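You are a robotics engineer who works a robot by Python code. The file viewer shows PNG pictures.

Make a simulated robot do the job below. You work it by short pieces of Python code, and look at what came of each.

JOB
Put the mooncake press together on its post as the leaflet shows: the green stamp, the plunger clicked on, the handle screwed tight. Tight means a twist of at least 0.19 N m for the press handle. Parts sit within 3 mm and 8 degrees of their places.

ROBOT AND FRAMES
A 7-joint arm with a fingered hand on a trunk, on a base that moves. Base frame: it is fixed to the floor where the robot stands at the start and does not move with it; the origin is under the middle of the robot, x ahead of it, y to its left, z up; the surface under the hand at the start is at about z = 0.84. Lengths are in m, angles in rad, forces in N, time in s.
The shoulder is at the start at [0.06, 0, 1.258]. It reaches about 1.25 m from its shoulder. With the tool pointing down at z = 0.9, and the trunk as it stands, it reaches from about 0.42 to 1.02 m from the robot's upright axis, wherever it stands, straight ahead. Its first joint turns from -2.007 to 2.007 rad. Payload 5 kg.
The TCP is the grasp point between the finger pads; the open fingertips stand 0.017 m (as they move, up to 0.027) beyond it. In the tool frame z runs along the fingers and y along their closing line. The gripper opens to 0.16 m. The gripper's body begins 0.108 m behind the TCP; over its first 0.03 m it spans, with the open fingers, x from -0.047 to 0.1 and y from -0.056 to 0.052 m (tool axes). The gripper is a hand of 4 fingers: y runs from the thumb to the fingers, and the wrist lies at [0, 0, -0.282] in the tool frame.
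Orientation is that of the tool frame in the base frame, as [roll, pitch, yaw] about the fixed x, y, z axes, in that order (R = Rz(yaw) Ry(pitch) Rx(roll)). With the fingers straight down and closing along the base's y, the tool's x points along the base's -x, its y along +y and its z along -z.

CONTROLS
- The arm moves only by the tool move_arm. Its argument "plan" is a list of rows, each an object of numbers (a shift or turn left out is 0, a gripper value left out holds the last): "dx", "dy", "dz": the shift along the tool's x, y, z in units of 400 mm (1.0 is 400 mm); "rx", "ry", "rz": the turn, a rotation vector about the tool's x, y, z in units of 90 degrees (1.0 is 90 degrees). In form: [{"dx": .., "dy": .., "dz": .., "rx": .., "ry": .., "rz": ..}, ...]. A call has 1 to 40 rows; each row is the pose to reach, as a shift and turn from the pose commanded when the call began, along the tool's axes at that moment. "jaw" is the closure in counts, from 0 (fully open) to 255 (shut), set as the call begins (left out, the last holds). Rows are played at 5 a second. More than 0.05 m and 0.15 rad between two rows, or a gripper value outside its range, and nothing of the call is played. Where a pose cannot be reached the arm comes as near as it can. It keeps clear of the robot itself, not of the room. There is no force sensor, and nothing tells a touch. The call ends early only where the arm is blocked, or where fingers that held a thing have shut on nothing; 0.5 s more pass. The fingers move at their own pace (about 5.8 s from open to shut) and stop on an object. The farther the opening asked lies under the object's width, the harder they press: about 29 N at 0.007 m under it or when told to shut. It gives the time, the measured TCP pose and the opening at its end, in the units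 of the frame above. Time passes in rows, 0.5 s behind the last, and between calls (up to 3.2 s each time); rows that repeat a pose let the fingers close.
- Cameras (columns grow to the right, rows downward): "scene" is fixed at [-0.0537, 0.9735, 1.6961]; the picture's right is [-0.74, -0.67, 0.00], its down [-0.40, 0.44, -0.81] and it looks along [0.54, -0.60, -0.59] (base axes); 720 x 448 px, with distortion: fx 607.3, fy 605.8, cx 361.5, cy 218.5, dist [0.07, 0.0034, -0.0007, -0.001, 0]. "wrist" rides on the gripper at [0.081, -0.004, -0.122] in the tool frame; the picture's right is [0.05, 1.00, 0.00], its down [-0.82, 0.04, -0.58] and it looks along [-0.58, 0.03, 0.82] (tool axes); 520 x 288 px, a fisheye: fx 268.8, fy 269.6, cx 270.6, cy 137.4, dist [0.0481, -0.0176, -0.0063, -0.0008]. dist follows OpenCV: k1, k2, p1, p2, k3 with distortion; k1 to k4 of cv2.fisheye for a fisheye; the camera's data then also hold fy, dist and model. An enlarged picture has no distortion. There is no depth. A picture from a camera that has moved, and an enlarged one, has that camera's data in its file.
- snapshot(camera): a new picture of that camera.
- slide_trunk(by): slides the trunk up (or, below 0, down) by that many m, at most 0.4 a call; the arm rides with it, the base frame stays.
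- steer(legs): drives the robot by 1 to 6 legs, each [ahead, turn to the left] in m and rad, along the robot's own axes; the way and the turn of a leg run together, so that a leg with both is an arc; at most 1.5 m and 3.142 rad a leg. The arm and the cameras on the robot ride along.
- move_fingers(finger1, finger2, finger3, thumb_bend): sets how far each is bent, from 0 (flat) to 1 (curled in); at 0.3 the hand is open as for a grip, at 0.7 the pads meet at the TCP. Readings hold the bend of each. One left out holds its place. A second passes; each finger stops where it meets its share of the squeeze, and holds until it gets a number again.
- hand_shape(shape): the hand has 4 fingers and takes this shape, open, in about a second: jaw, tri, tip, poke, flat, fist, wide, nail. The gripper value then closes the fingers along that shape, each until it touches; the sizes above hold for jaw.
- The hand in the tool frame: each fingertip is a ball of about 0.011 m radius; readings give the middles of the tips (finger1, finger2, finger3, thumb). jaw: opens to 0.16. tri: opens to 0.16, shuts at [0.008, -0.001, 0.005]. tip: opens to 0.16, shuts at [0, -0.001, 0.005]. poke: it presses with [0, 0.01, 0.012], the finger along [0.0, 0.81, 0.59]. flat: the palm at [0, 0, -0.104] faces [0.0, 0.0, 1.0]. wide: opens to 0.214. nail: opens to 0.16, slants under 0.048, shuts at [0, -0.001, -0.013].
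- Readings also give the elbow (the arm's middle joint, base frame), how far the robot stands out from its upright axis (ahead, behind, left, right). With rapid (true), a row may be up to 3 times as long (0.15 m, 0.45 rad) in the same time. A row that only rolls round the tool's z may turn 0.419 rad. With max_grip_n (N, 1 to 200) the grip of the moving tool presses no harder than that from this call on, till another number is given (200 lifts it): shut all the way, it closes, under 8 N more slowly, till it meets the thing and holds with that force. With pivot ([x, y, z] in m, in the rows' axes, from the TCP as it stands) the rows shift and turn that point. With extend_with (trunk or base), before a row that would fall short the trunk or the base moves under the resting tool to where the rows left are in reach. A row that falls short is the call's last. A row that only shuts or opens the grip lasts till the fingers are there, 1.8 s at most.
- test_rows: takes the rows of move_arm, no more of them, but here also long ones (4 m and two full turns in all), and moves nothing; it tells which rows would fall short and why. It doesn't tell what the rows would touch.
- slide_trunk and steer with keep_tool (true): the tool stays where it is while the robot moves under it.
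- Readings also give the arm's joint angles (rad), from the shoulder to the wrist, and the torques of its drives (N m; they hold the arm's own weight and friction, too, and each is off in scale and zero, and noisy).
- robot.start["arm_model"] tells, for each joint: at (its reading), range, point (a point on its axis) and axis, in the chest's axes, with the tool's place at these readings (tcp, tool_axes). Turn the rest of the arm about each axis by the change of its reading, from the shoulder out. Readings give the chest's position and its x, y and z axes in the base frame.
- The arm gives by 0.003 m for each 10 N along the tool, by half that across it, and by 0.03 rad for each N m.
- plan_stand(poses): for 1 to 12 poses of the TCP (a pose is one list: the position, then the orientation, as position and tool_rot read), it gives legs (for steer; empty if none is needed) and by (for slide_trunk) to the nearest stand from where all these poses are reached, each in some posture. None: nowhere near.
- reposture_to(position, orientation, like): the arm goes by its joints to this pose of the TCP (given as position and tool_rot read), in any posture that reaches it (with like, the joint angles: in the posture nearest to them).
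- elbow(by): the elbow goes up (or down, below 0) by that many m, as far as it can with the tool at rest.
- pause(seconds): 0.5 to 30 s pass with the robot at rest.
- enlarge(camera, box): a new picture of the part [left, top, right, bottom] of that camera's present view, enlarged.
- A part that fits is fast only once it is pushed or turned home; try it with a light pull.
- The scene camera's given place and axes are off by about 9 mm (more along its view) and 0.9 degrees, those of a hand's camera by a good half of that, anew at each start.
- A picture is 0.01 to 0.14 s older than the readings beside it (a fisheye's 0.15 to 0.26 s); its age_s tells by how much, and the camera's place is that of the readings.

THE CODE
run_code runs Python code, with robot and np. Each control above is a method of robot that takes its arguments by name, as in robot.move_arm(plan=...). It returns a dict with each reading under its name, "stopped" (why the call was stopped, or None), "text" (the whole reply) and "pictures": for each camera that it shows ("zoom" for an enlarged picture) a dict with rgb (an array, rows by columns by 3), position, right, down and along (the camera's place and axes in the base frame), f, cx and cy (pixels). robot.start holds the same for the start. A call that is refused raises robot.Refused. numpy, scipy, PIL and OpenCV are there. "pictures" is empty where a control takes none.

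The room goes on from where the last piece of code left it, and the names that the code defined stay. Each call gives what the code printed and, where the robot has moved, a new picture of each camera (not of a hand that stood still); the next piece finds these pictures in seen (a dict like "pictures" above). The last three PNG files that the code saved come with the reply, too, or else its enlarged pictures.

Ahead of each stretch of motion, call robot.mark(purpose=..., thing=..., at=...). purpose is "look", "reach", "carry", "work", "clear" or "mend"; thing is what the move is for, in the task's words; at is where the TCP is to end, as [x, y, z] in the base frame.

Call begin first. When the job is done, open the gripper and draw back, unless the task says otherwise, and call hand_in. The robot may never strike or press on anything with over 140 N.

Request:
begin()

```text
The code runs in /workdir/runs/start0.
time: 0.0
position: [0.6381, 0.0125, 1.151]
tool_rot: [3.141, -0.001, 3.142]
grip_width: 0.1599
shape: jaw
bend: [0.3, 0.3, 0.3, 0.3]
fingertips: [[0.0302, 0.0898, 0.0066], [0.0, 0.0903, 0.0063], [-0.0301, 0.09, 0.0074], [-0.0004, -0.092, 0.0047]]
joint angles: [0.33, 0.372, 0.424, 1.969, -0.201, 0.843, -1.368]
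joint torques: [0.63, -40.93, 3.28, -9.43, 0.11, 0.24, -0.01]
elbow: [0.2716, -0.0531, 1.7092]
trunk travel left (down, up): [-0.613, 0.377]
robot x, y, heading: [-0.0002, -0.0049, 0.001]
stands out: [0.699, 0.31, 0.35, 0.35]
chest position: [0.0005, -0.0002, 1.257]
chest axes: [[1.0, 0.0, -0.0001], [0.0, 1.0, -0.0001], [0.0001, 0.0001, 1.0]]
at 0 s; pictures: scene, wrist
```

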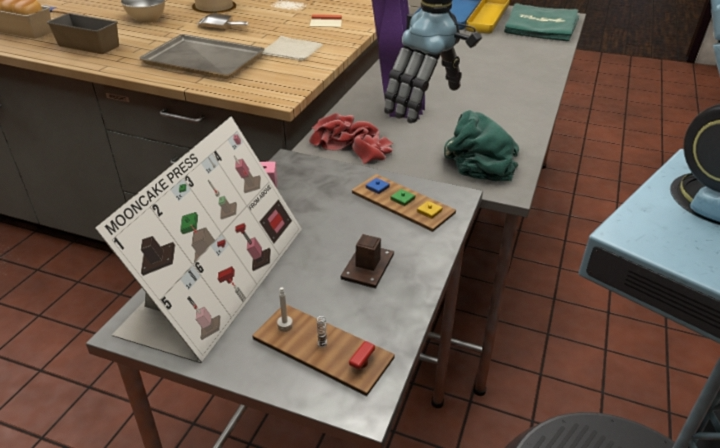

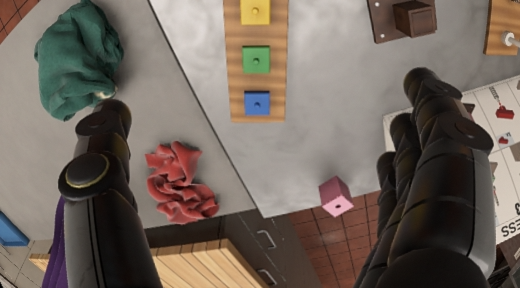

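```python
from PIL import Image
import cv2
def zoom(cam, box, name):
    r = robot.enlarge(camera=cam, box=box)
    p = r['pictures']['zoom']
    Image.fromarray(p['rgb']).save(name)
    return p
z1=zoom('scene',[90,110,310,365],'z1.png')
z2=zoom('scene',[240,270,410,400],'z2.png')
z3=zoom('scene',[330,165,470,295],'z3.png')
print(z1['rgb'].shape, {k:v for k,v in z1.items() if k!='rgb'})
print(robot.start.keys())
print(robot.start['arm_model'])
print({k:{a:b for a,b in v.items() if a!='rgb'} for k,v in robot.start['pictures'].items()})
```

```text
(450, 720, 3) {'position': array([-0.0537,  0.9735,  1.6961]), 'right': array([-0.7393, -0.6734,  0.    ]), 'down': array([-0.3985,  0.4375, -0.8061]), 'along': array([ 0.5429, -0.5959, -0.5918]), 'f': 1073.4, 'cx': 641.6, 'cy': 191.5, 'age_s': 0.072}
dict_keys(['stopped', 'text', 'time', 'position', 'tool_rot', 'grip_width', 'shape', 'bend', 'fingertips', 'joint angles', 'joint torques', 'elbow', 'trunk travel left (down, up)', 'robot x, y, heading', 'stands out', 'chest position', 'chest axes', 'pictures', 'arm_model'])
{'at': [0.33022, 0.37193, 0.42464, 1.96803, -0.20089, 0.8423, -1.36764], 'range': [[-1.95477, 1.95477], [-0.31416, 2.70526], [-2.56563, 2.56563], [0.03491, 2.56563], [-2.86234, 2.86234], [-2.00713, 2.00713], [-3.00197, 3.00197]], 'point': [[0.0599, -0.0001, -0.0999], [0.0599, -0.0001, 0.0001], [0.1114, -0.0177, 0.1396], [0.2719, -0.054, 0.4509], [0.4091, -0.0345, 0.3843], [0.638, 0.0129, 0.1757], [0.638, 0.013, 0.1057]], 'axis': [[0.0001, 0.0001, -1.0], [0.3243, 0.946, 0.0001], [0.3437, -0.1179, 0.9316], [-0.0677, 0.9864, 0.1498], [0.7308, 0.1512, -0.6656], [-0.2019, 0.9794, 0.0009], [0.0, 0.0009, -1.0]], 'slides': [False, False, False, False, False, False, False], 'tcp': [0.638, 0.0132, -0.106], 'tool_axes':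 [[-1.0, -0.0001, 0.0], [-0.0001, 1.0, 0.0009], [0.0, 0.0009, -1.0]]}
{'scene': {'position': array([-0.0537,  0.9735,  1.6961]), 'right': array([-0.7393, -0.6734,  0.    ]), 'down': array([-0.3985,  0.4375, -0.8061]), 'along': array([ 0.5429, -0.5959, -0.5918]), 'f': 607.3, 'cx': 361.5, 'cy': 218.5, 'fy': 605.8, 'dist': array([ 0.07  ,  0.0034, -0.0007, -0.001 ,  0.    ]), 'model': 'radial', 'age_s': 0.072}, 'wrist': {'position': array([0.557 , 0.0086, 1.2759]), 'right': array([-5.130e-02,  9.987e-01,  3.000e-04]), 'down': array([0.8156, 0.0417, 0.5771]), 'along': array([ 0.5763,  0.0299, -0.8167]), 'f': 268.8, 'cx': 270.6, 'cy': 137.4, 'fy': 269.6, 'dist': array([ 0.0481, -0.0176, -0.0063, -0.0008]), 'model': 'fisheye', 'age_s': 0.23}}
at 0 s; pictures: z1.png, z2.png, z3.png
```

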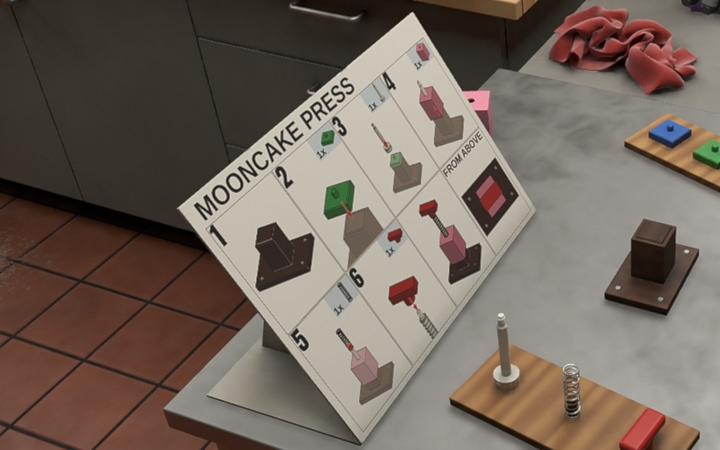

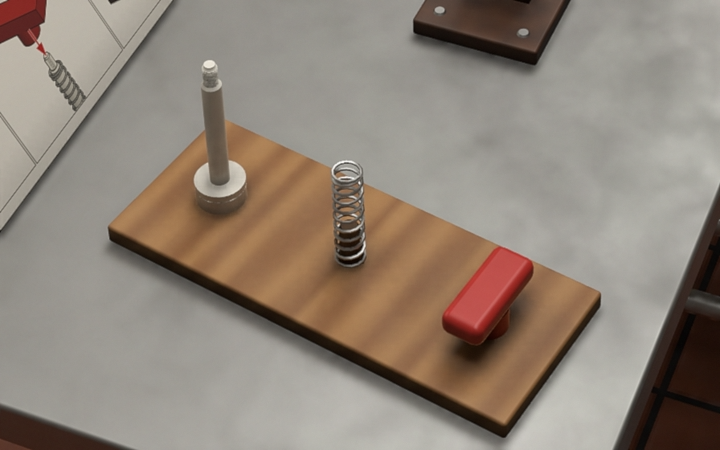

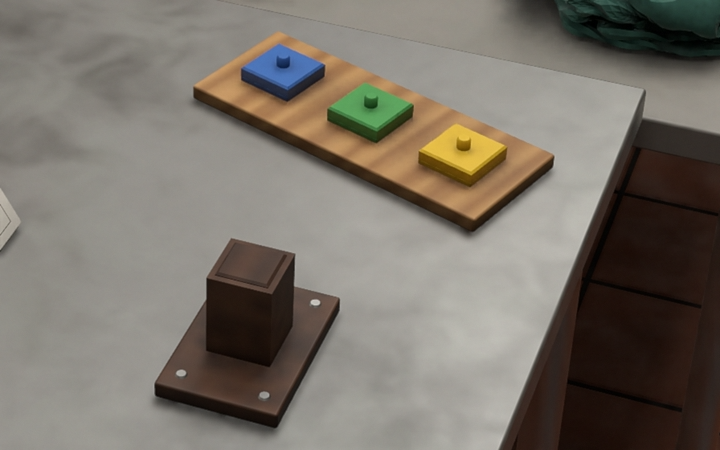

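```python
za=zoom('scene',[100,190,220,290],'z1.png')
zb=zoom('scene',[190,120,310,250],'z2.png')
zc=zoom('scene',[150,240,290,350],'z3.png')
```

```text
at 0 s; pictures: z1.png, z2.png, z3.png
```

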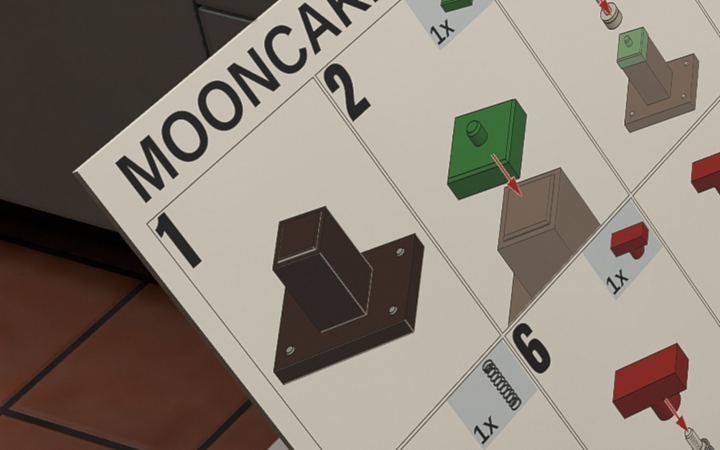

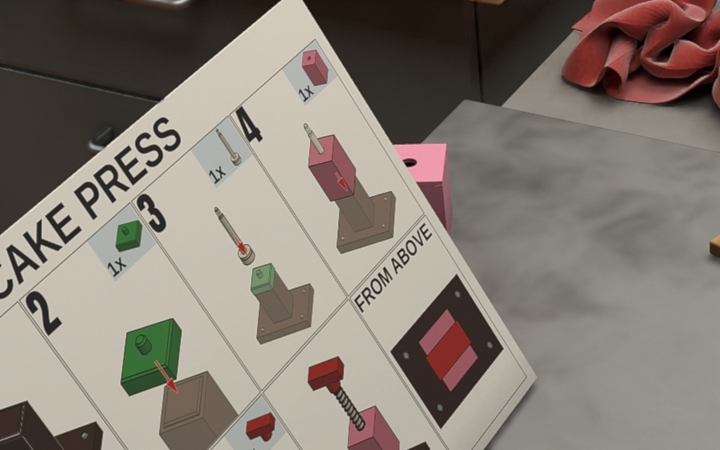

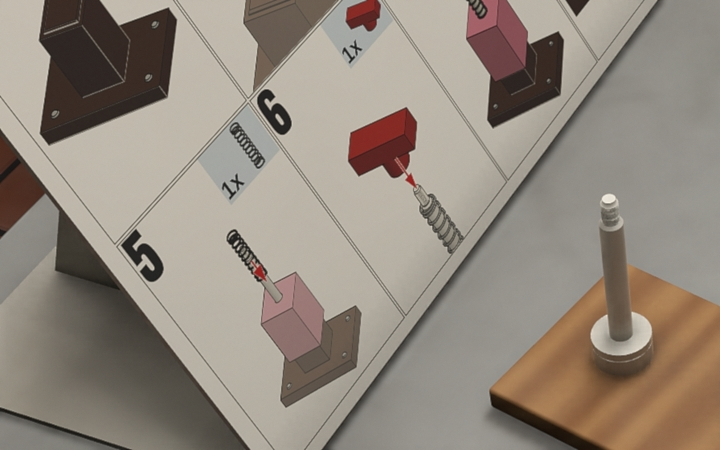

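```python
def Rcam(p): return np.stack([p['right'],p['down'],p['along']],1)
def ray(p,uv):
    uv=np.atleast_2d(np.array(uv,float))
    K=np.array([[p['f'],0,p['cx']],[0,p.get('fy',p['f']),p['cy']],[0,0,1]])
    m=p.get('model')
    if m=='fisheye': n=cv2.fisheye.undistortPoints(uv.reshape(-1,1,2),K,np.array(p['dist'],float)).reshape(-1,2)
    elif m: n=cv2.undistortPoints(uv.reshape(-1,1,2),K,np.array(p['dist'],float)).reshape(-1,2)
    else: n=(uv-[p['cx'],p['cy']])/[p['f'],p.get('fy',p['f'])]
    d=np.c_[n,np.ones(len(n))]@Rcam(p).T
    return d/np.linalg.norm(d,axis=1,keepdims=True)
def onz(p,uv,z):
    d=ray(p,uv); t=(z-p['position'][2])/d[:,2]
    return p['position']+d*t[:,None]
def proj(p,X):
    X=np.atleast_2d(np.array(X,float)); c=(X-p['position'])@Rcam(p)
    K=np.array([[p['f'],0,p['cx']],[0,p.get('fy',p['f']),p['cy']],[0,0,1]])
    m=p.get('model')
    if m=='fisheye': return cv2.fisheye.projectPoints(c.reshape(-1,1,3),np.zeros(3),np.zeros(3),K,np.array(p['dist'],float))[0].reshape(-1,2)
    return cv2.projectPoints(c.reshape(-1,1,3),np.zeros(3),np.zeros(3),K,np.array(p['dist'],float) if m else None)[0].reshape(-1,2)
np.set_printoptions(precision=4,suppress=True,linewidth=150)
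S0=robot.start['pictures']['scene']; W0=robot.start['pictures']['wrist']
# leaflet corners in z1
cor=ray(z1,[[179,208],[415,13],[536,210],[361,444]])
cn=(cor@Rcam(z1)); cn=cn[:,:2]/cn[:,2:]
Wd,Hd=1500,1000
H=cv2.getPerspectiveTransform(np.float32([[0,0],[Wd,0],[Wd,Hd],[0,Hd]]),np.float32(cn))
gx,gy=np.meshgrid(np.arange(Wd),np.arange(Hd))
g=cv2.perspectiveTransform(np.stack([gx,gy],-1).astype(np.float32).reshape(-1,1,2),H).reshape(Hd,Wd,2)
out=np.zeros((Hd,Wd,3),np.uint8)
for x in (90,195):
  for y in (110,170,230,290):
    p=robot.enlarge(camera='scene',box=[x,y,x+120,y+75])['pictures']['zoom']
    mx=g[...,0]*p['f']+p['cx']; my=g[...,1]*p['f']+p['cy']
    im=cv2.remap(p['rgb'],mx.astype(np.float32),my.astype(np.float32),cv2.INTER_CUBIC)
    m=(mx>2)&(mx<717)&(my>2)&(my<447)
    out[m]=im[m]
Image.fromarray(out).save('leaf.png')
```

```text
at 0 s; pictures: leaf.png
```

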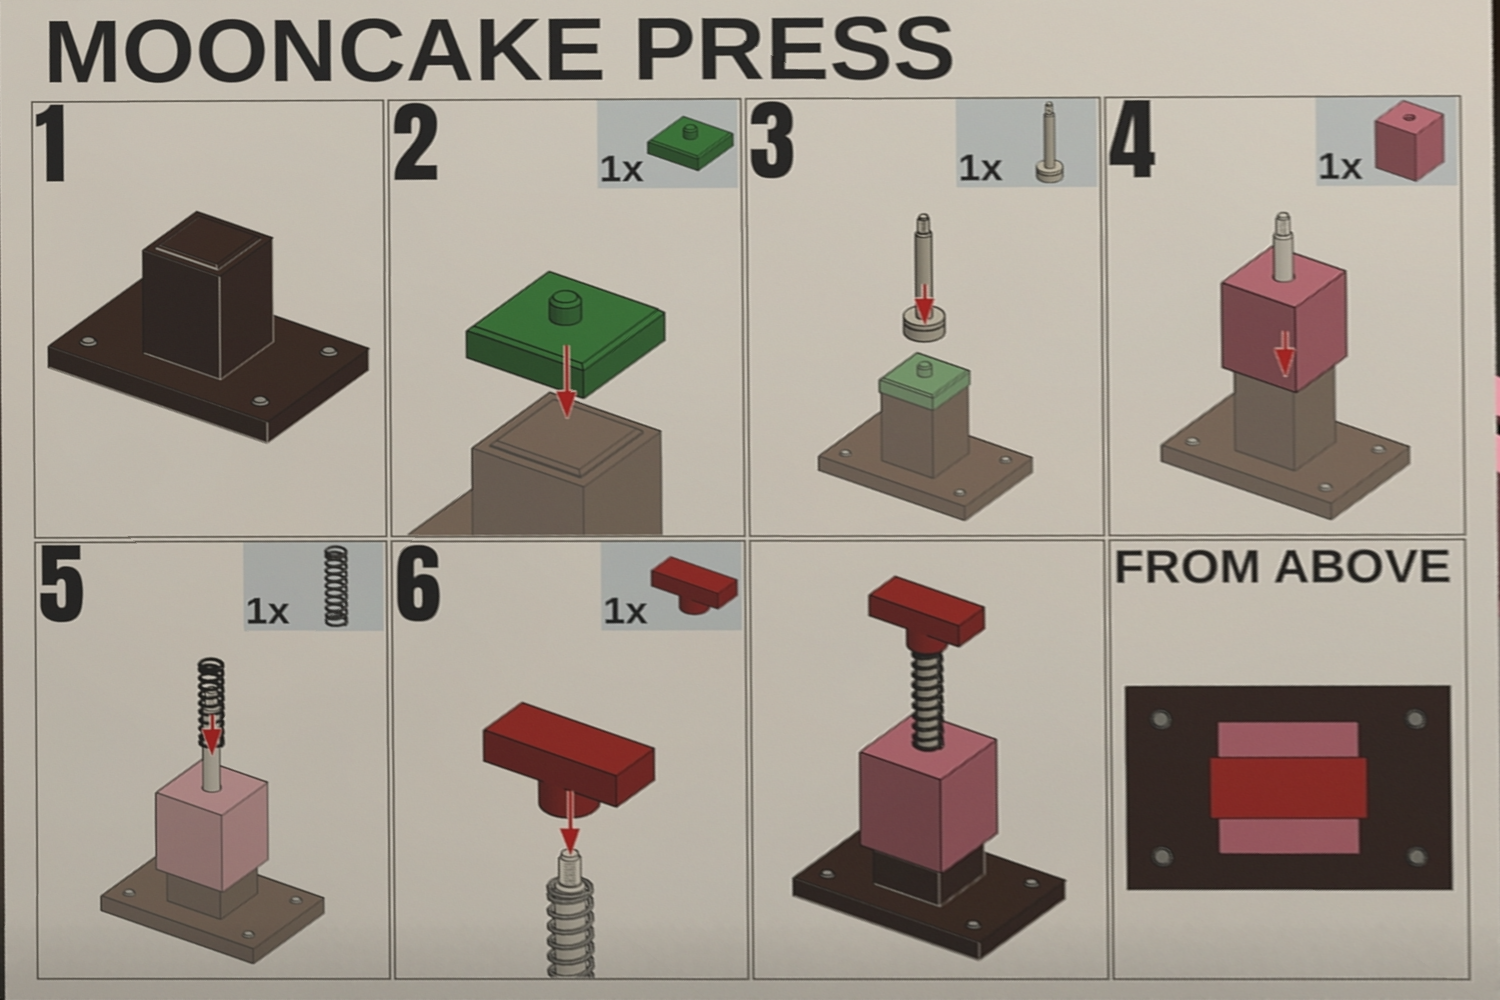

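```python
sp=zoom('scene',[320,225,420,290],'z1.png')
ss=zoom('scene',[355,170,455,230],'z2.png')
sl=zoom('scene',[250,280,360,352],'z3.png')
for p in (sp,ss,sl): print(p['f'],p['cx'],p['cy'])
```

```text
4197.5 301.2 -44.9
4379.9 46.7 358.7
3799.8 712.0 -384.8
at 0 s; pictures: z1.png, z2.png, z3.png
```

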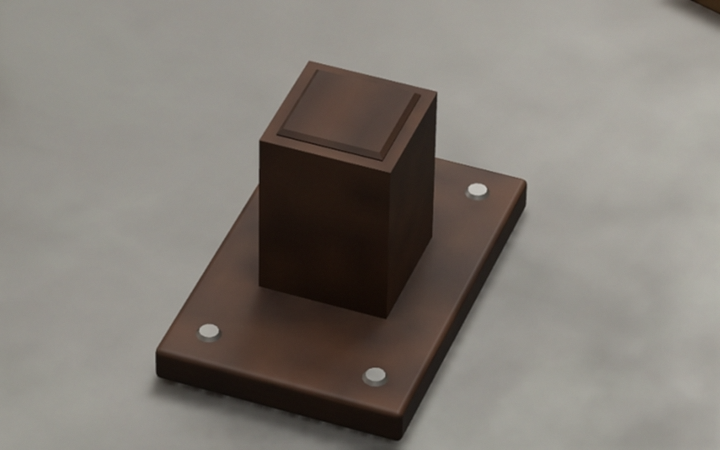

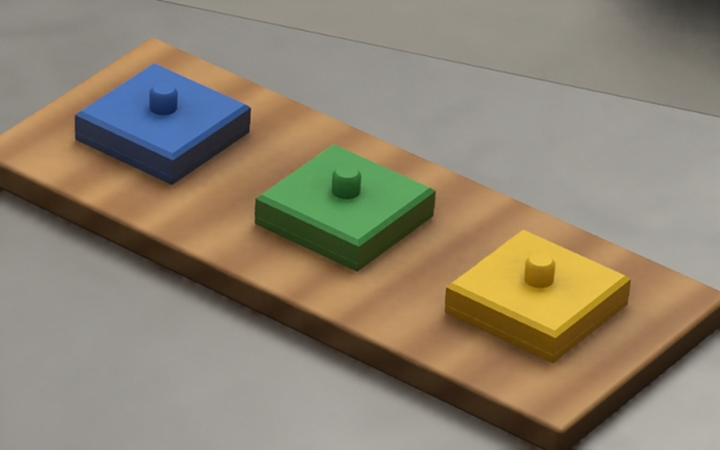

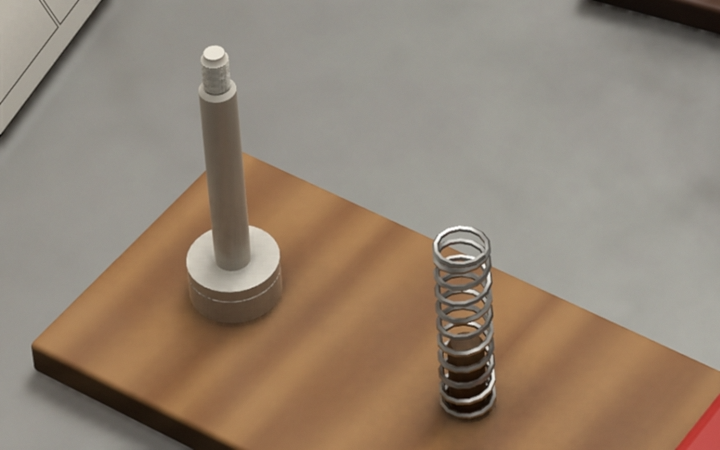

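```python
ws=zoom('wrist',[200,0,320,125],'z1.png')
wp=zoom('wrist',[355,0,520,70],'z2.png')
wk=zoom('wrist',[295,165,385,225],'z3.png')
for p in (ws,wp,wk): print({k:v for k,v in p.items() if k!='rgb'},p['rgb'].shape)
```

```text
{'position': array([0.557 , 0.0086, 1.2759]), 'right': array([-0.0513,  0.9987,  0.0003]), 'down': array([0.8156, 0.0417, 0.5771]), 'along': array([ 0.5763,  0.0299, -0.8167]), 'f': 1003.3, 'cx': 304.6, 'cy': 566.0, 'age_s': 0.23} (520, 520, 3)
{'position': array([0.557 , 0.0086, 1.2759]), 'right': array([-0.0513,  0.9987,  0.0003]), 'down': array([0.8156, 0.0417, 0.5771]), 'along': array([ 0.5763,  0.0299, -0.8167]), 'f': 453.2, 'cx': -149.4, 'cy': 503.1, 'age_s': 0.23} (520, 520, 3)
{'position': array([0.557 , 0.0086, 1.2759]), 'right': array([-0.0513,  0.9987,  0.0003]), 'down': array([0.8156, 0.0417, 0.5771]), 'along': array([ 0.5763,  0.0299, -0.8167]), 'f': 1392.6, 'cx': -127.2, 'cy': -58.8, 'age_s': 0.23} (520, 520, 3)
at 0 s; pictures: z1.png, z2.png, z3.png
```

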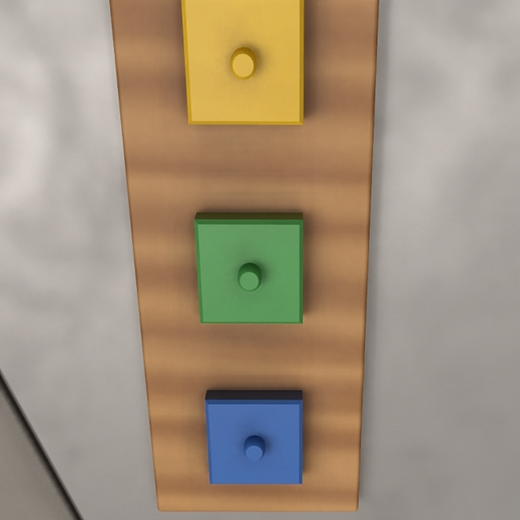

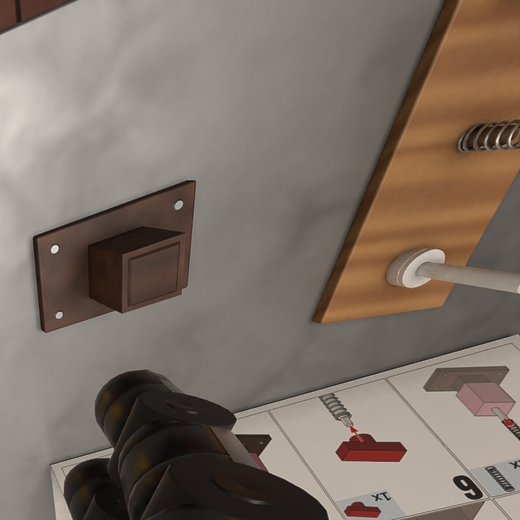

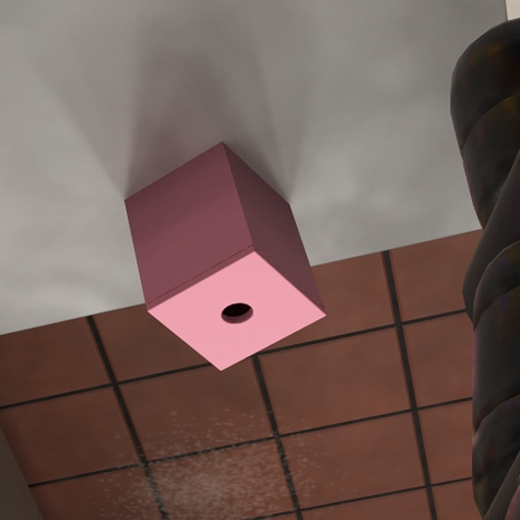

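```python
wp2=zoom('wrist',[365,0,440,45],'z1.png')
wl=zoom('wrist',[480,15,520,60],'z2.png')
sk=zoom('scene',[225,135,325,195],'z3.png')
for p in (wp2,wl,sk): print(p['f'],p['cx'],p['cy'])
```

```text
1260.8 -476.3 894.8
1186.4 -1174.7 890.8
4397.9 983.9 612.2
at 0 s; pictures: z1.png, z2.png, z3.png
```

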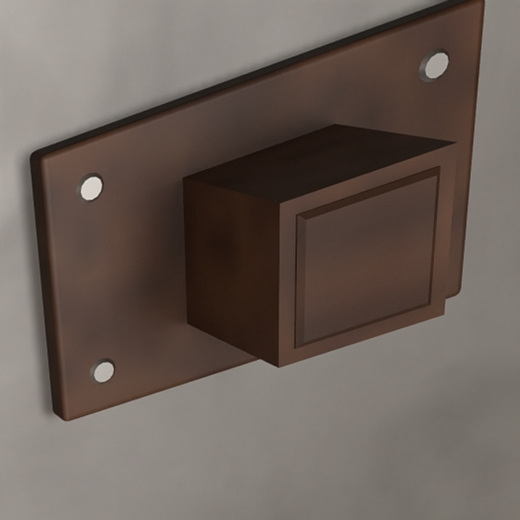

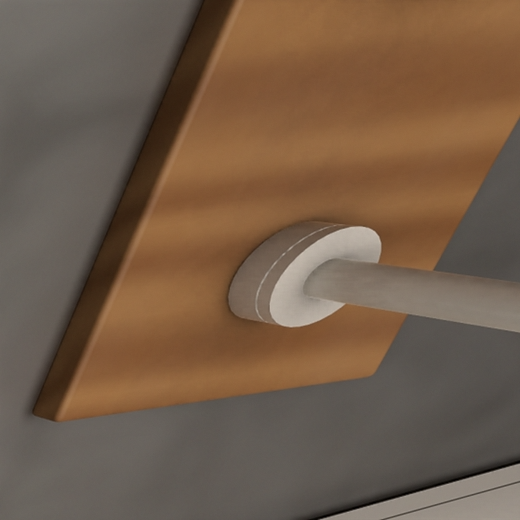

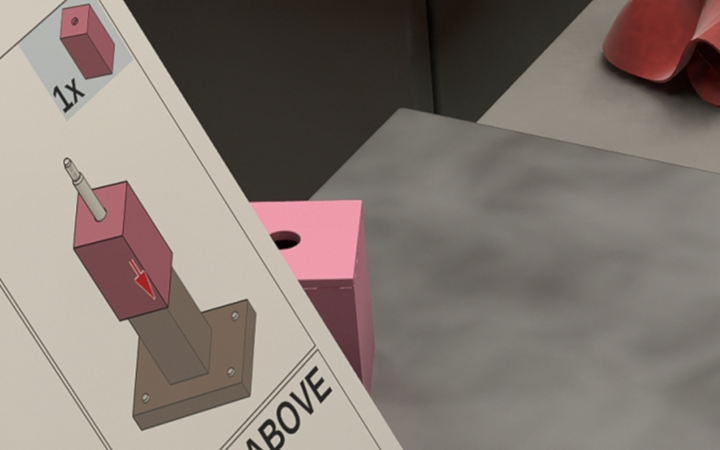

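```python
def tri(obs):
    A=np.zeros((3,3));b=np.zeros(3);L=[]
    for p,uv in obs:
        d=ray(p,uv)[0];M=np.eye(3)-np.outer(d,d);A+=M;b+=M@p['position'];L.append((M,p['position']))
    X=np.linalg.solve(A,b)
    return X,[round(1000*np.linalg.norm(M@(X-o)),1) for M,o in L]
OBS={
'pt_pm':[(sp,(310,61)),(wp2,(279,366))],
'pt_mm':[(sp,(437,92)),(wp2,(280,202))],
'pt_mp':[(sp,(390,172)),(wp2,(456,141))],
'pt_pp':[(sp,(260,141)),(wp2,(444,315))],
'pb_mp':[(sp,(386,318)),(wp2,(337,124))],
'pb_mm':[(sp,(433,237)),(wp2,(183,178))],
'sc_mm':[(sp,(477,189)),(wp2,(92,188))],
'sc_mp':[(sp,(374,374)),(wp2,(437,65))],
'kb':[(ss,(163,93)),(ws,(254,451))],
'kg':[(ss,(346,176)),(ws,(249,279))],
'ky':[(ss,(540,263)),(ws,(243,62))],
'sl_h':[(sk,(284,240)),(wk,(237,313))],
'sl_my':[(sk,(361,200)),(wk,(147,310))],
'sl_mx':[(sk,(355,279)),(wk,(254,250))],
'pl_c':[(sl,(233,258)),(wl,(326,276))],
}
for k,o in OBS.items(): print(k,*tri(o))
```

```text
pt_pm [0.628  0.2203 0.9097] [np.float64(0.7), np.float64(0.7)]
pt_mm [0.5894 0.2052 0.9092] [np.float64(1.0), np.float64(1.0)]
pt_mp [0.5741 0.2438 0.9096] [np.float64(1.2), np.float64(1.2)]
pt_pp [0.6129 0.2593 0.9098] [np.float64(0.6), np.float64(0.6)]
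pb_mp [0.5743 0.2442 0.8525] [np.float64(1.3), np.float64(1.3)]
pb_mm [0.5897 0.205  0.8516] [np.float64(1.0), np.float64(1.0)]
sc_mm [0.5937 0.1788 0.8527] [np.float64(1.2), np.float64(1.2)]
sc_mp [0.5593 0.2661 0.8532] [np.float64(1.7), np.float64(1.7)]
kb [ 0.7812 -0.0031  0.8681] [np.float64(0.0), np.float64(0.0)]
kg [ 0.7014 -0.0067  0.8673] [np.float64(0.5), np.float64(0.5)]
ky [ 0.6208 -0.0101  0.8676] [np.float64(1.3), np.float64(1.3)]
sl_h [0.9959 0.1784 0.904 ] [np.float64(0.5), np.float64(0.5)]
sl_my [0.9973 0.1422 0.9032] [np.float64(0.7), np.float64(0.7)]
sl_mx [0.9597 0.1779 0.9032] [np.float64(0.4), np.float64(0.4)]
pl_c [0.5912 0.476  0.8674] [np.float64(2.0), np.float64(2.0)]
at 0 s; pictures: none, as the robot has not moved
```

```python
def onvert(p,uv,xy):
    d=ray(p,uv)[0];o=p['position']
    t=np.dot(np.array(xy)-o[:2],d[:2])/np.dot(d[:2],d[:2]);return o+t*d
print('stamp',onz(ws,[(195,220),(303,220),(302,323),(201,323)],0.8595))
print('stamp sc',onz(ss,[(255,199),(358,247),(436,192),(336,146)],0.8595))
c=onz(ss,[(358,247)],0.8595)[0]; print(onvert(ss,(357,271),c[:2]))
print('knob', onvert(ss,(346,190),(0.7014,-0.0067)),onvert(ss,(346,176),(0.7014,-0.0067)),onz(ws,[(238,276),(261,276)],0.865))
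pc=onz(sl,[(233,258)],0.8674)[0];print(pc)
print('plunger top',onvert(sl,(215,52),pc[:2]),'shoulder',onvert(sl,(217,91),pc[:2]), 'bottom',onvert(sl,(236,289),pc[:2]))
D=np.dot(pc-sl['position'],sl['along']);print('disc',95*D/sl['f'],'rod',37*D/sl['f'],'thread',28*D/sl['f'])
sb=onz(sl,[(468,399)],0.853)[0];print('spring',sb,onvert(sl,(462,246),sb[:2]),56*np.dot(sb-sl['position'],sl['along'])/sl['f'])
sh=zoom('scene',[320,325,410,385],'z1.png')
print('leaflet bottom',onz(z1,[(536,210),(361,444),(208,396)],0.84))
print('sleeve',onz(wk,[(254,250),(147,310),(220,371),(326,315)],0.9035),onz(wk,[(222,141),(125,200),(289,204)],0.84))
sg=zoom('scene',[290,305,355,352],'z2.png')
```

```text
stamp [[ 0.6802 -0.0298  0.8595]
 [ 0.678   0.0143  0.8595]
 [ 0.722   0.0161  0.8595]
 [ 0.7242 -0.0277  0.8595]]
stamp sc [[ 0.7232  0.0157  0.8595]
 [ 0.6793  0.0144  0.8595]
 [ 0.6804 -0.029   0.8595]
 [ 0.7235 -0.0281  0.8595]]
[0.6793 0.0143 0.8497]
knob [ 0.7016 -0.0065  0.8619] [ 0.7018 -0.0064  0.8676] [[ 0.7007 -0.0116  0.865 ]
 [ 0.7002 -0.0021  0.865 ]]
[0.5935 0.4762 0.8674]
plunger top [0.5928 0.4753 0.9508] shoulder [0.5932 0.4758 0.9357] bottom [0.5935 0.4762 0.8542]
disc 0.02845527607055365 rod 0.011082581206426158 thread 0.008386818210268444
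spring [0.5115 0.4592 0.853 ] [0.511  0.4587 0.9162] 0.016391663353574344
leaflet bottom [[0.8067 0.2355 0.84  ]
 [0.6501 0.6263 0.84  ]
 [0.8257 0.6972 0.84  ]]
sleeve [[0.9589 0.1776 0.9035]
 [0.9958 0.1419 0.9035]
 [1.0325 0.1788 0.9035]
 [0.9952 0.2146 0.9035]] [[0.9612 0.1787 0.84  ]
 [0.9985 0.1429 0.84  ]
 [0.9973 0.2157 0.84  ]]
at 0 s; pictures: z1.png, z2.png
```

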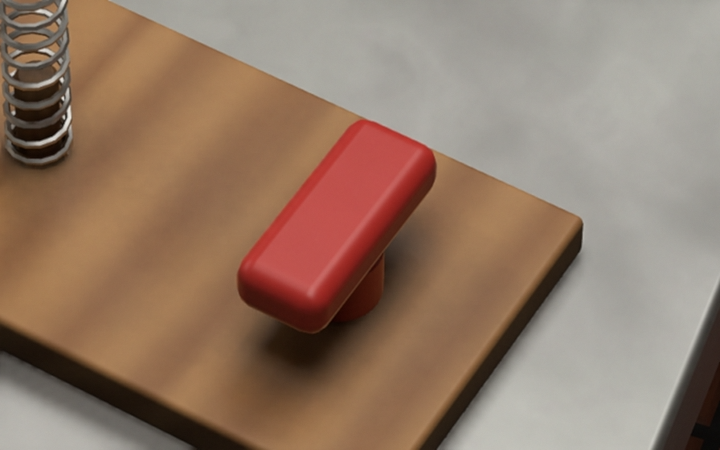

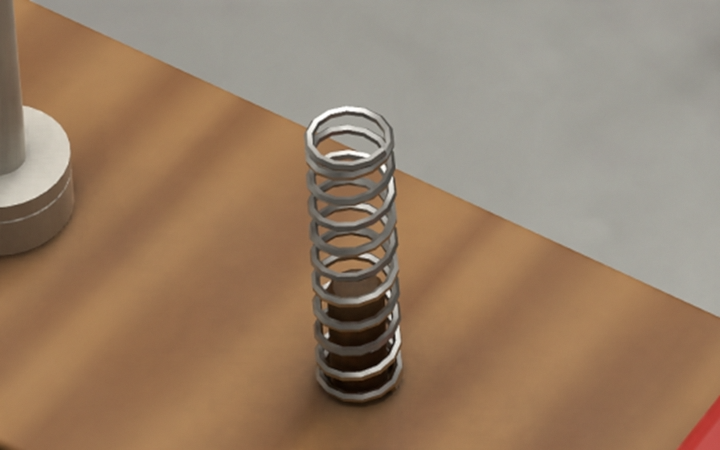

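```python
sf=zoom('scene',[360,20,500,130],'z1.png')
wf1=zoom('wrist',[60,85,150,175],'z2.png')
wf2=zoom('wrist',[370,55,480,165],'z3.png')
from scipy.spatial.transform import Rotation as Rot
def pose(r): return np.array(r['position'],float),Rot.from_euler('xyz',r['tool_rot']).as_matrix()
P,R=pose(robot.start)
T=P+np.array(robot.start['fingertips'])@R.T
print(proj(sf,T),proj(wf1,T),proj(wf2,T))
print(0.011*sf['f']/np.linalg.norm(T[0]-sf['position']))
print(robot.start['position'],robot.start['tool_rot'])
import inspect
print([m for m in dir(robot) if not m.startswith('_')])
```

```text
[[281.575  397.8371]
 [232.4078 378.5862]
 [185.6406 361.9479]
 [450.6647 261.0011]] [[1687.4863   70.0766]
 [1606.5736  258.7131]
 [1533.7704  403.8665]
 [ 378.1868  213.3855]] [[ 227.0815  186.0686]
 [ 160.2409  341.898 ]
 [ 100.0994  461.8067]
 [-854.5082  304.4536]]
22.488804959686064
[0.6381, 0.0125, 1.151] [3.141, -0.001, 3.142]
['Refused', 'start']
at 0 s; pictures: z1.png, z2.png, z3.png
```

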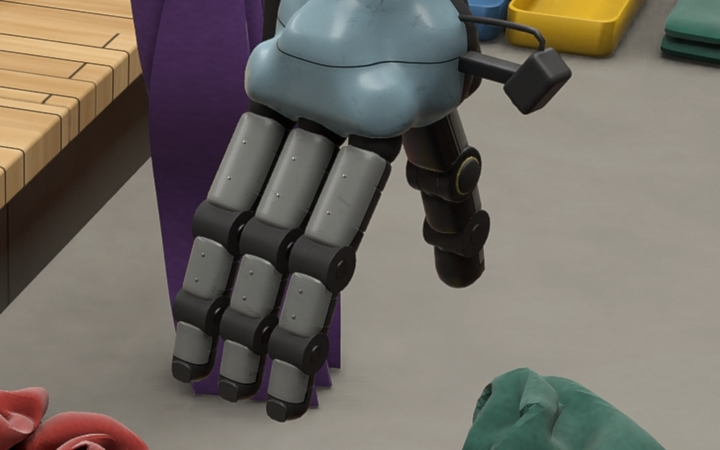

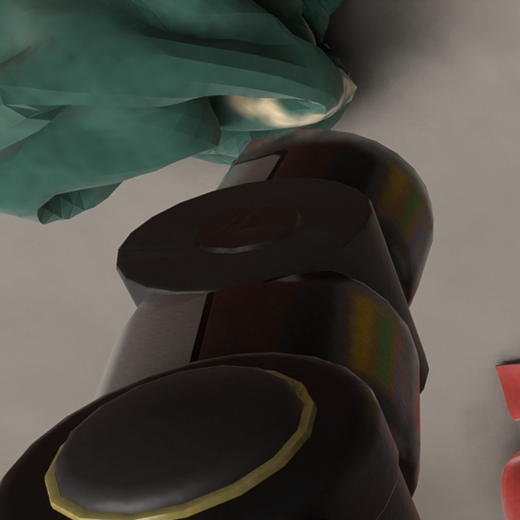

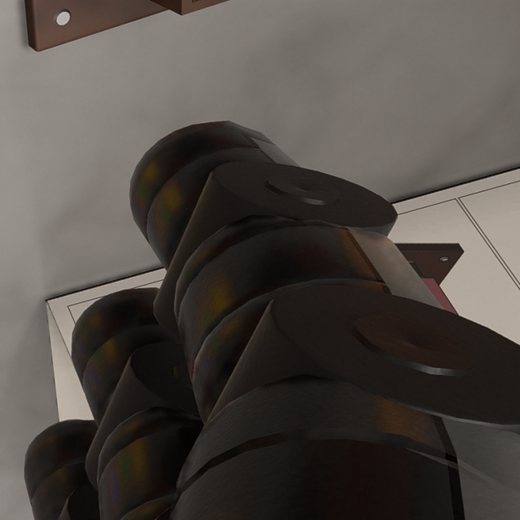

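```python
def Rdown(th):
    t=np.radians(th); return np.array([[-np.sin(t),np.cos(t),0],[np.cos(t),np.sin(t),0],[0,0,-1.]]).T
def yawof(R): return np.degrees(np.arctan2(R[1,1],R[0,1]))
CP=np.array([0.638,0.013,1.151]); CR=Rdown(90)   # commanded pose, tracked
LAST=robot.start
def jawof(w): return int(round(np.clip(255*(1-w/0.16),0,255)))
def torows(poses):
    rows=[]
    for p,R in poses:
        d=CR.T@(np.array(p)-CP)/0.4; rv=Rot.from_matrix(CR.T@R).as_rotvec()/(np.pi/2)
        rows.append(dict(dx=float(d[0]),dy=float(d[1]),dz=float(d[2]),rx=float(rv[0]),ry=float(rv[1]),rz=float(rv[2])))
    return rows
def show(r):
    P,R=pose(r)
    print('t',r['time'],'stopped',r['stopped'],'pos',P,'err mm',1000*(P-CP),'yaw %.2f'%yawof(R),'rot err',Rot.from_matrix(R@CR.T).as_rotvec(),'w',r['grip_width'])
    print('   q',r['joint angles'],'tau',r['joint torques']); print('   tips',r['fingertips'],'chest',r['chest position'])
def play(poses,**kw):
    global CP,CR,LAST
    r=robot.move_arm(plan=torows(poses),**kw)
    CP,CR=np.array(poses[-1][0],float),poses[-1][1].copy(); LAST=r; show(r); return r
def ease(n):
    s=np.arange(1,n+1)/n; return 0.5-0.5*np.cos(np.pi*s)
def line(p,R=None,n=5,p0=None,R0=None):
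    p0=CP if p0 is None else np.array(p0); R0=CR if R0 is None else R0; R=R0 if R is None else R
    rv=Rot.from_matrix(R@R0.T).as_rotvec()
    return [(p0+(np.array(p)-p0)*s,Rot.from_rotvec(rv*s).as_matrix()@R0) for s in ease(n)]
def path(pts,R=None,n=15,rad=0.03,r0=0.0,r1=1.0):
    # polyline from CP through pts with rounded corners, eased; the turn runs between fractions r0..r1 of the way
    R=CR if R is None else R
    Q=[CP]+[np.array(q,float) for q in pts]; D=[Q[0]]
    for i in range(1,len(Q)-1):
        a,b,c=Q[i-1],Q[i],Q[i+1]; la,lc=np.linalg.norm(b-a),np.linalg.norm(c-b)
        ra=min(rad,la*0.5); rc=min(rad,lc*0.5)
        A=b+(a-b)/la*ra; C=b+(c-b)/lc*rc
        for t in np.linspace(0,1,12): D.append((1-t)**2*A+2*t*(1-t)*b+t*t*C)
    D.append(Q[-1]); D=np.array(D); L=np.r_[0,np.cumsum(np.linalg.norm(np.diff(D,axis=0),axis=1)+1e-12)]
    rv=Rot.from_matrix(R@CR.T).as_rotvec(); out=[]
    for s in ease(n):
        p=np.array([np.interp(s*L[-1],L,D[:,k]) for k in range(3)]); u=np.clip((s-r0)/(r1-r0),0,1)
        out.append((p,Rot.from_rotvec(rv*u).as_matrix()@CR))
    return out
for nm,p,th in [('sleeve',(0.996,0.178,0.89),136),('sleeve',(0.996,0.178,0.89),46),('sleeve hi',(0.996,0.178,1.0),136),('handle',(0.43,0.44,0.89),100),('post hi',(0.6,0.23,1.15),111)]:
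    print(nm,robot.test_rows(plan=torows([(p,Rdown(th))]))['text'])
robot.mark(purpose='reach',thing='green stamp',at=[0.7015,-0.0067,0.878])
r=robot.hand_shape(shape='tip'); show(r)
r=play(path([(0.7015,-0.006,1.0),(0.7015,-0.006,0.925)],Rdown(92.7),n=15,rad=0.06),jaw=jawof(0.064))
```

```text
sleeve every row is in reach
fingertips at the last pose, as now bent (base frame): [[0.911, 0.219, 0.884], [0.931, 0.241, 0.884], [0.952, 0.263, 0.884], [1.062, 0.115, 0.887]]
sleeve every row is in reach
fingertips at the last pose, as now bent (base frame): [[1.037, 0.264, 0.884], [1.059, 0.243, 0.884], [1.08, 0.222, 0.884], [0.932, 0.112, 0.887]]
sleeve hi every row is in reach
fingertips at the last pose, as now bent (base frame): [[0.911, 0.219, 0.994], [0.931, 0.241, 0.994], [0.952, 0.263, 0.994], [1.062, 0.115, 0.997]]
handle every row is in reach
fingertips at the last pose, as now bent (base frame): [[0.385, 0.524, 0.884], [0.414, 0.529, 0.884], [0.444, 0.534, 0.884], [0.446, 0.35, 0.887]]
post hi every row is in reach
fingertips at the last pose, as now bent (base frame): [[0.54, 0.304, 1.144], [0.568, 0.314, 1.144], [0.596, 0.325, 1.144], [0.633, 0.144, 1.147]]
t 0.9 stopped None pos [0.6381 0.0126 1.151 ] err mm [ 0.1 -0.4  0. ] yaw 90.02 rot err [0.0026 0.001  0.0004] w 0.1599
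   q [0.33, 0.372, 0.424, 1.969, -0.201, 0.843, -1.368] tau [0.21, -41.23, 3.2, -9.35, 0.0, 0.11, -0.05]
   tips [[0.0301, 0.1237, -0.0141], [0.0, 0.0903, 0.0063], [-0.0301, 0.1251, -0.014], [0.0002, -0.0932, 0.004]] chest [0.0005, -0.0002, 1.257]
t 4.2 stopped None pos [ 0.7014 -0.0057  0.9259] err mm [-0.1  0.3  0.9] yaw 92.50 rot err [ 0.0017 -0.0029 -0.0035] w 0.0638
   q [0.225, 0.789, 0.283, 1.862, -0.391, 0.545, -1.3] tau [0.28, -56.88, 3.82, -5.92, -0.03, 0.18, -0.06]
   tips [[0.0301, 0.1237, -0.0141], [-0.0003, 0.0421, 0.0061], [-0.0301, 0.1251, -0.014], [-0.0005, -0.0456, 0.0038]] chest [0.0004, -0.0001, 1.257]
at 4 s; pictures: scene, wrist
```

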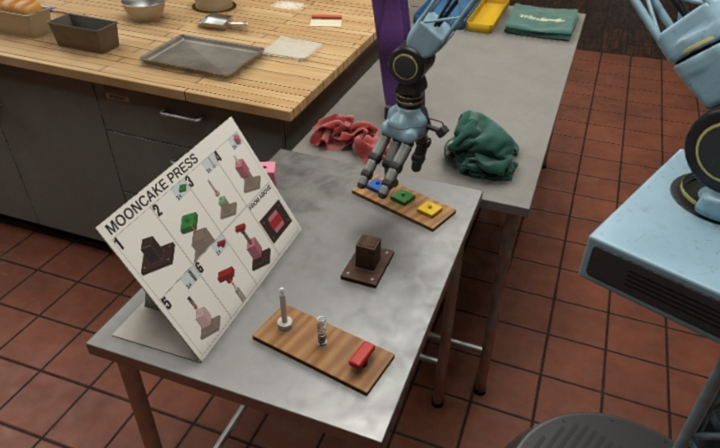

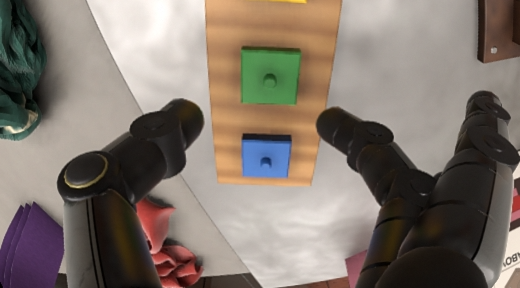

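```python
H1=LAST
a1=zoom('wrist',[195,40,345,190],'z1.png')
a2=zoom('wrist',[465,10,520,70],'z2.png')
a3=zoom('scene',[345,125,465,225],'z3.png')
for p in (a1,a2,a3): print({k:v for k,v in p.items() if k!='rgb'})
```

```text
{'position': array([ 0.6201, -0.0142,  1.0491]), 'right': array([-0.0948,  0.9955, -0.0012]), 'down': array([0.8117, 0.0779, 0.5788]), 'along': array([ 0.5763,  0.0539, -0.8154]), 'f': 875.4, 'cx': 262.1, 'cy': 339.8, 'age_s': 0.237}
{'position': array([ 0.6201, -0.0142,  1.0491]), 'right': array([-0.0948,  0.9955, -0.0012]), 'down': array([0.8117, 0.0779, 0.5788]), 'along': array([ 0.5763,  0.0539, -0.8154]), 'f': 923.7, 'cx': -813.5, 'cy': 739.8, 'age_s': 0.237}
{'position': array([-0.0537,  0.9735,  1.6961]), 'right': array([-0.7393, -0.6734,  0.    ]), 'down': array([-0.3985,  0.4375, -0.8061]), 'along': array([ 0.5429, -0.5959, -0.5918]), 'f': 2732.9, 'cx': 164.5, 'cy': 420.7, 'age_s': 0.079}
at 4 s; pictures: z1.png, z2.png, z3.png
```

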